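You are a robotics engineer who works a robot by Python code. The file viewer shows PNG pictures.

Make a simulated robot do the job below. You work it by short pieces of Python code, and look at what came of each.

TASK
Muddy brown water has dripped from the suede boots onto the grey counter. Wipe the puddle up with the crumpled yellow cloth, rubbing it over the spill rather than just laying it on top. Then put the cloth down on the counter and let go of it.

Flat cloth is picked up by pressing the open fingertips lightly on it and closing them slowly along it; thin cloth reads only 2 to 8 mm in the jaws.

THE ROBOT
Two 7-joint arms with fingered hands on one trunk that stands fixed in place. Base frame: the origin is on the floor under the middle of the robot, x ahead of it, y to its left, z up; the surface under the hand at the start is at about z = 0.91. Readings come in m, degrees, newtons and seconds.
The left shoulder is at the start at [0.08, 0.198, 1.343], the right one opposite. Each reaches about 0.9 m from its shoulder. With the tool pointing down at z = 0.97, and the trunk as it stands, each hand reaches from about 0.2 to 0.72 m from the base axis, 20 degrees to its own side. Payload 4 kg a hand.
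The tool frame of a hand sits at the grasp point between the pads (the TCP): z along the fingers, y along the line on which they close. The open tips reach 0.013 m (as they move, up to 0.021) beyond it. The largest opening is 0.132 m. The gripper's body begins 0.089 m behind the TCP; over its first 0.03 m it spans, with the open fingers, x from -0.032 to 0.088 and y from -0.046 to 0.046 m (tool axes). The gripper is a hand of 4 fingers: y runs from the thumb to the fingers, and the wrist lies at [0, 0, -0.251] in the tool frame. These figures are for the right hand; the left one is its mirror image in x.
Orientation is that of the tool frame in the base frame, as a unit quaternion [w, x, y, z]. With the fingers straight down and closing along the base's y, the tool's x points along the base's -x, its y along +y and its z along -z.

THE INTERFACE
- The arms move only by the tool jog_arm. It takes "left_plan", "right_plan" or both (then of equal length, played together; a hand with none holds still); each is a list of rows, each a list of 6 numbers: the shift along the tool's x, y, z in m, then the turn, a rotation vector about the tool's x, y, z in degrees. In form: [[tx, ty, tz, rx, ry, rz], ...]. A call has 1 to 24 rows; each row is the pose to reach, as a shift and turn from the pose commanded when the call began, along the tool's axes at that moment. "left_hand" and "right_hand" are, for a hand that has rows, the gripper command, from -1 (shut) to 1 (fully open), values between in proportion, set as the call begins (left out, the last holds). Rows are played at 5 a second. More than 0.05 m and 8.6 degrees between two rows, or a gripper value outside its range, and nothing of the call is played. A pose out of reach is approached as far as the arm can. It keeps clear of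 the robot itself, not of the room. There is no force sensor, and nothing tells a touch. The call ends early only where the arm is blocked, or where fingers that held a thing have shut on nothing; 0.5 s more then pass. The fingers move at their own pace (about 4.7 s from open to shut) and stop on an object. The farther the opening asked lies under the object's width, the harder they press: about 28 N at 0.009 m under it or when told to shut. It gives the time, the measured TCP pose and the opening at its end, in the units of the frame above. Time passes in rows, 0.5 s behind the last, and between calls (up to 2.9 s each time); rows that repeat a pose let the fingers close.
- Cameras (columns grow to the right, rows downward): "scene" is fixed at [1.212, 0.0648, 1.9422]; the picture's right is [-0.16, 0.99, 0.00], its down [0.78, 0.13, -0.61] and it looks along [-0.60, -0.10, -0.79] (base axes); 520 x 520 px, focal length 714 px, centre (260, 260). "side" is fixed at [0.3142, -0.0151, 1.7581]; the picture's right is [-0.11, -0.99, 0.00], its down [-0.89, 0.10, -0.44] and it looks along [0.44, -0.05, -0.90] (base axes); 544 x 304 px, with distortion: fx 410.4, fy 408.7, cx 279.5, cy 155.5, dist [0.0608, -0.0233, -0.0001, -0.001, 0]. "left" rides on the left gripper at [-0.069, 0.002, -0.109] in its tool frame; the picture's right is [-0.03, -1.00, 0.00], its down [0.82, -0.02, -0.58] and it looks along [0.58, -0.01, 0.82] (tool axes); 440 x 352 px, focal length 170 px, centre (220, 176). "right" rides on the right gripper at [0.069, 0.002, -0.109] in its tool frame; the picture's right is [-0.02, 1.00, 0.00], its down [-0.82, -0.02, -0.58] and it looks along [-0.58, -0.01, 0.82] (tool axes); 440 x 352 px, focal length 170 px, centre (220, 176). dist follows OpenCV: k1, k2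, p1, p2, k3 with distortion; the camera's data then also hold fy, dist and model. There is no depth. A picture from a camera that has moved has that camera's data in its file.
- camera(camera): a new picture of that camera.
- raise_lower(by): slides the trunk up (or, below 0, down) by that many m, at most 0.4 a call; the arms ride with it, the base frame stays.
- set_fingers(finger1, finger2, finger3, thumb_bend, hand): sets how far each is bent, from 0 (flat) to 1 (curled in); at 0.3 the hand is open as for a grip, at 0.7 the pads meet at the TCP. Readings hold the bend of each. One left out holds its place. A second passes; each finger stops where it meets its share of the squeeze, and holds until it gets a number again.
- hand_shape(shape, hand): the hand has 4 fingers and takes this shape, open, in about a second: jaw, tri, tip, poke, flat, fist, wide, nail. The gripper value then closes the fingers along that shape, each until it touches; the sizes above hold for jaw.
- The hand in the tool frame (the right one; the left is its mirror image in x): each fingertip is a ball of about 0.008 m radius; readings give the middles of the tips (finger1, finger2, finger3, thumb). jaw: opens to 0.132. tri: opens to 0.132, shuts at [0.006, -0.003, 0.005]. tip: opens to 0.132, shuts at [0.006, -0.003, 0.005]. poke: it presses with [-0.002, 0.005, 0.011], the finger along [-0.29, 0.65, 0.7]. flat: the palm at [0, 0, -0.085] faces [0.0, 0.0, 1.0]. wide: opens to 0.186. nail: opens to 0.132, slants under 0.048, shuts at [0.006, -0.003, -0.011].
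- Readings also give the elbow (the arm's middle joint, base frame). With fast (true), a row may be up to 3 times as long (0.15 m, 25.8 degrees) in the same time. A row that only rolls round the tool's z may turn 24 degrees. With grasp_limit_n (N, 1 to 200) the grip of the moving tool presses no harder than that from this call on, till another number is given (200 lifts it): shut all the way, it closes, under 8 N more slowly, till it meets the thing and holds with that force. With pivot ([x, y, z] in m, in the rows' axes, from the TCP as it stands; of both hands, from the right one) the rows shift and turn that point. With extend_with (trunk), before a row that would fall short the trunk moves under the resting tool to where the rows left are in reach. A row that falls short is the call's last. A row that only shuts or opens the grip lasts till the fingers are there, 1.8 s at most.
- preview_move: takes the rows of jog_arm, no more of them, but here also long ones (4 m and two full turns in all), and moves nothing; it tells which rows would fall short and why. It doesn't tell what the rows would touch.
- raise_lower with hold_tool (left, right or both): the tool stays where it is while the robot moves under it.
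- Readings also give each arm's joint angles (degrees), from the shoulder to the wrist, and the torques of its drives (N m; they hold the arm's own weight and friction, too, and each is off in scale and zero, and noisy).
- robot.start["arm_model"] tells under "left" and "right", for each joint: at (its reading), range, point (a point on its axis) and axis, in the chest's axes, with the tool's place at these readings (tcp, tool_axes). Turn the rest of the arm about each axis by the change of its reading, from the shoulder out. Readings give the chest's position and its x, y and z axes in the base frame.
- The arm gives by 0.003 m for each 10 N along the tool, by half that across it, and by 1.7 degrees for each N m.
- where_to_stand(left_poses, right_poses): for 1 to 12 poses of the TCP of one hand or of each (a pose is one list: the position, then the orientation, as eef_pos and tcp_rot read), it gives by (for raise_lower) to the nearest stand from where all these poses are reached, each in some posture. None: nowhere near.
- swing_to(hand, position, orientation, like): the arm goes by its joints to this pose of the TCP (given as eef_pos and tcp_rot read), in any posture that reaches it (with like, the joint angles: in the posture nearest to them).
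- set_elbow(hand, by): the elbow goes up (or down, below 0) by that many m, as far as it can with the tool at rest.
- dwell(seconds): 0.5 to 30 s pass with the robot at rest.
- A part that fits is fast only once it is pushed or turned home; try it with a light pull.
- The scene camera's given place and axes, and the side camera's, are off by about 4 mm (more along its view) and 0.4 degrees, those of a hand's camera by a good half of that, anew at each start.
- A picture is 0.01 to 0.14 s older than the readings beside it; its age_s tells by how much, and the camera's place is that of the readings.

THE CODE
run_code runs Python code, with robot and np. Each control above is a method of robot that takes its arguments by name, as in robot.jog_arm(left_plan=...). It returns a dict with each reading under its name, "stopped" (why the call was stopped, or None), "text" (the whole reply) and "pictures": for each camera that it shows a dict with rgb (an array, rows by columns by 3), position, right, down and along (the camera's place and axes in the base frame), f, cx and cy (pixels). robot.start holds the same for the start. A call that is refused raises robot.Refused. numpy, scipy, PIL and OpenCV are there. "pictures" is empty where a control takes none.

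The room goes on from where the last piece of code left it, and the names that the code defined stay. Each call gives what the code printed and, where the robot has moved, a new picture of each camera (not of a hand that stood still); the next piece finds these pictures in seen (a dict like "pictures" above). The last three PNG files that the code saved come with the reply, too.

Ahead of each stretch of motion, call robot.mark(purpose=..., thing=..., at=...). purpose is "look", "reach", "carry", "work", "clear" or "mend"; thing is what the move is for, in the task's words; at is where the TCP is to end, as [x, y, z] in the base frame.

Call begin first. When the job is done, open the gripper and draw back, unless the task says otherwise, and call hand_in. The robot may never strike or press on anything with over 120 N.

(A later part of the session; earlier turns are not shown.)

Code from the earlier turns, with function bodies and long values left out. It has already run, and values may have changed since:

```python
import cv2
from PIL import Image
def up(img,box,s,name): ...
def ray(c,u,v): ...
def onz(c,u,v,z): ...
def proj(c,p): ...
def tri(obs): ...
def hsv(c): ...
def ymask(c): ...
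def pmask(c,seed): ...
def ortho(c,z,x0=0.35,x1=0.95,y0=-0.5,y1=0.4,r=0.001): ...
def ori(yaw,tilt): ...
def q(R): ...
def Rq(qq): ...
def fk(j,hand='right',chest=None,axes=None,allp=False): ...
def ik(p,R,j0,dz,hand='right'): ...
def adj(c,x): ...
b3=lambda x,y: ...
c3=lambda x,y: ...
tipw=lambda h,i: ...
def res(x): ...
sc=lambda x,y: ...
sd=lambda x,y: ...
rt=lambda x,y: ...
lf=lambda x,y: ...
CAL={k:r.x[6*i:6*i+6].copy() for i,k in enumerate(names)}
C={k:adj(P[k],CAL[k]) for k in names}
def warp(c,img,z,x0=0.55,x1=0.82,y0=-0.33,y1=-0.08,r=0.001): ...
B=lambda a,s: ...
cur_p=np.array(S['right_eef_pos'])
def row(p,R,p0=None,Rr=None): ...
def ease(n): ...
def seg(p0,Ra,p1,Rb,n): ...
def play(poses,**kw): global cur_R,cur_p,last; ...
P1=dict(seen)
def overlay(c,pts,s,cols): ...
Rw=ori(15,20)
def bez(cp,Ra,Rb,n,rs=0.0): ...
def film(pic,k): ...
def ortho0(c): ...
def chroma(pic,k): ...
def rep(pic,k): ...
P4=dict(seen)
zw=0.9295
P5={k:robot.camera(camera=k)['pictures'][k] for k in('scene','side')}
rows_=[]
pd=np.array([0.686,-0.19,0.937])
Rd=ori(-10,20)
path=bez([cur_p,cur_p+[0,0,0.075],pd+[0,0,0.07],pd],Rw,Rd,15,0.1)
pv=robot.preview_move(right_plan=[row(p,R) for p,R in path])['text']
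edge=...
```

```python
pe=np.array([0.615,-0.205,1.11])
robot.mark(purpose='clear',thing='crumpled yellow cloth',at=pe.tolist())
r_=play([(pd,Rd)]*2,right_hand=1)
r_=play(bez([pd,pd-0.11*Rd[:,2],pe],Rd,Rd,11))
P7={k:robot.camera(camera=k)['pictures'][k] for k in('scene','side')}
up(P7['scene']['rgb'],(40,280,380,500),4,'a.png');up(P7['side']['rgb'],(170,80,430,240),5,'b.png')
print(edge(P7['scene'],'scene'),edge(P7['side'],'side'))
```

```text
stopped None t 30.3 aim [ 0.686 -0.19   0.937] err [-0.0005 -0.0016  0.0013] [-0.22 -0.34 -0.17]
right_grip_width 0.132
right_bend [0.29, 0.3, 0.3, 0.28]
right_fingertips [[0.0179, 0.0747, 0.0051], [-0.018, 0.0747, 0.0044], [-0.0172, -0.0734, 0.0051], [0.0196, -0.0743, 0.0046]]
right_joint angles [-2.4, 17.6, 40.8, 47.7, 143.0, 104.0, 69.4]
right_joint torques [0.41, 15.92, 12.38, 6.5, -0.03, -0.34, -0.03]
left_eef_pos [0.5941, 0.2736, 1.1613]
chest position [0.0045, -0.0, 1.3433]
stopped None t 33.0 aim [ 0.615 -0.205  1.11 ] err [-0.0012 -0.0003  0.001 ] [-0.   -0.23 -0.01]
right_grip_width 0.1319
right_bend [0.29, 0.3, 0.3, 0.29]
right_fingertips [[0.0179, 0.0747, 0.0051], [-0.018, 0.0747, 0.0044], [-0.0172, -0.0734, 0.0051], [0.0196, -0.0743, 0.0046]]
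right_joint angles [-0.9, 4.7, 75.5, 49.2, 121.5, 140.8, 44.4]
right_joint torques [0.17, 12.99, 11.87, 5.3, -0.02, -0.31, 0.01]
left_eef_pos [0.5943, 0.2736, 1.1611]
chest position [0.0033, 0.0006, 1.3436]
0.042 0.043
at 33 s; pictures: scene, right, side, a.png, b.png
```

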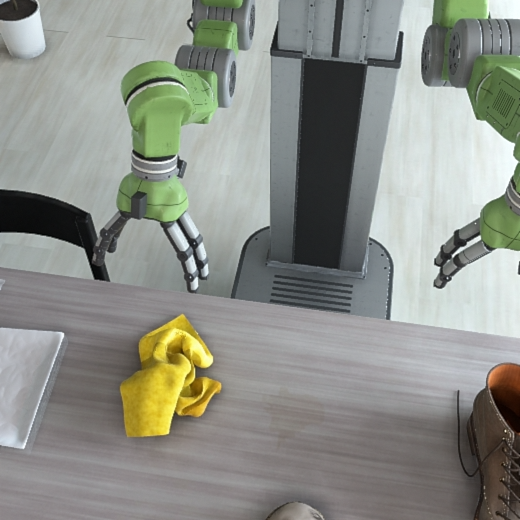

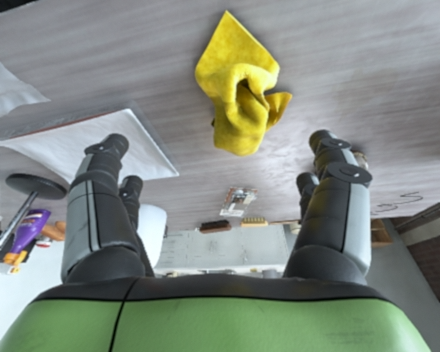

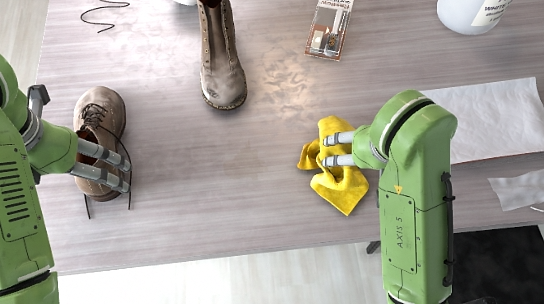

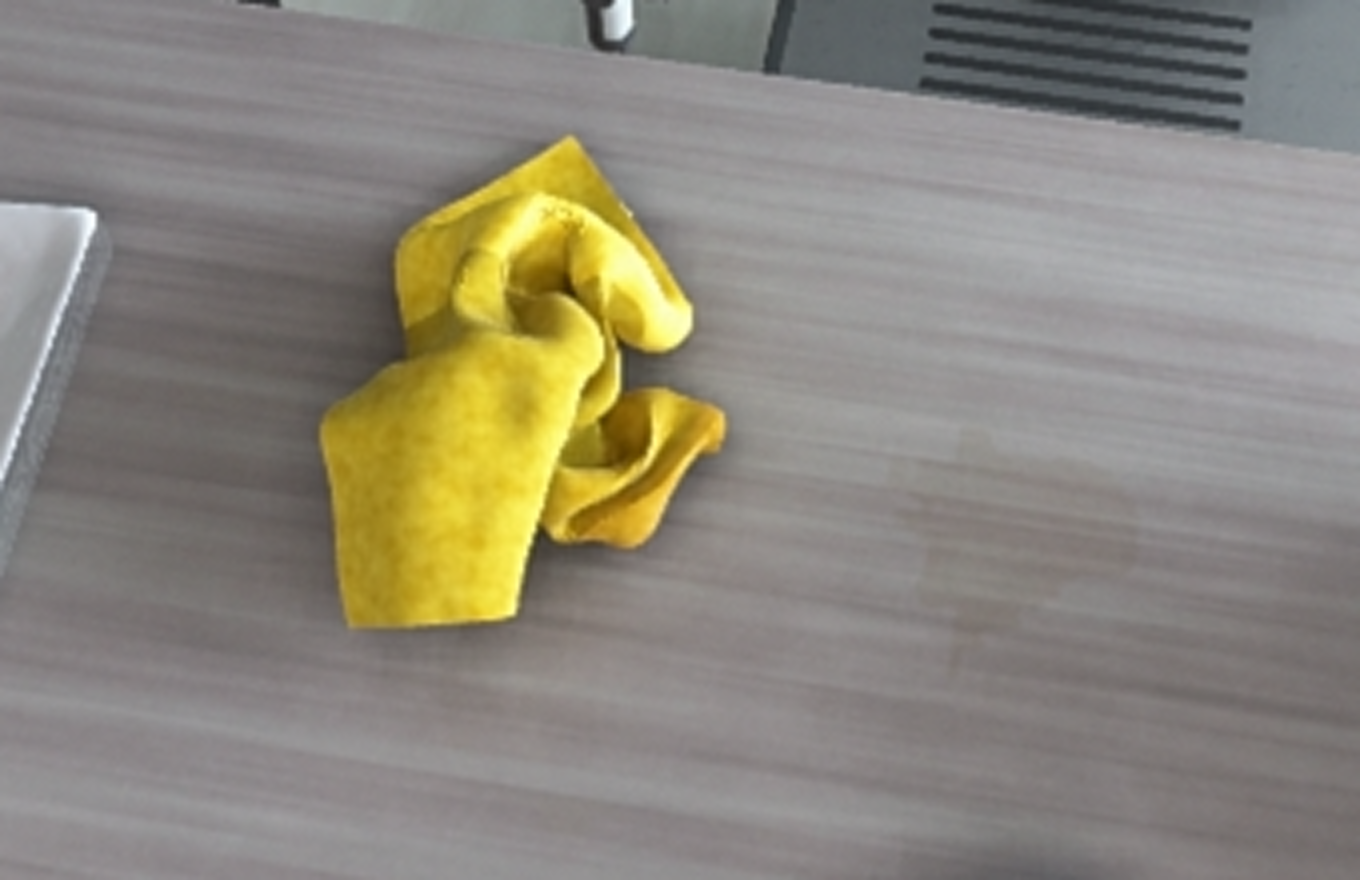

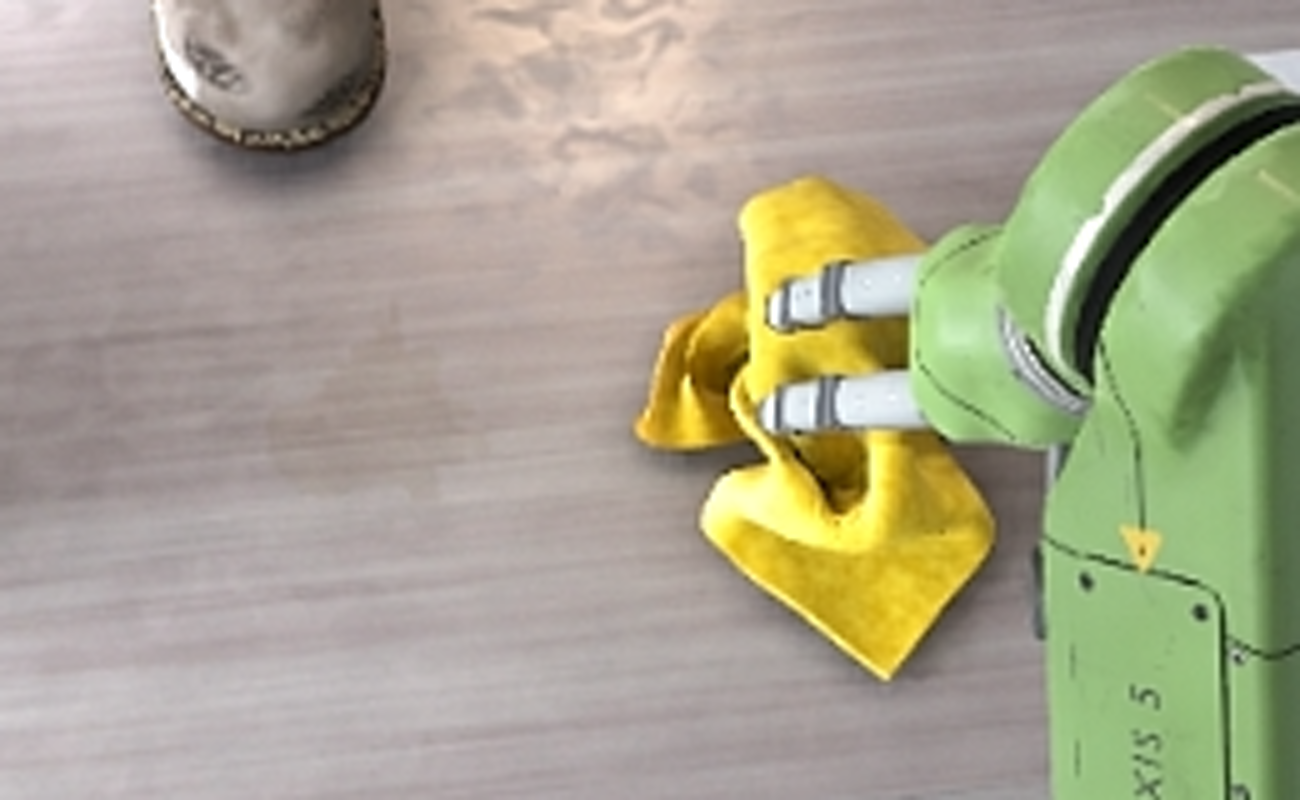

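Request:
hand_in()

```text
Handed in.
```

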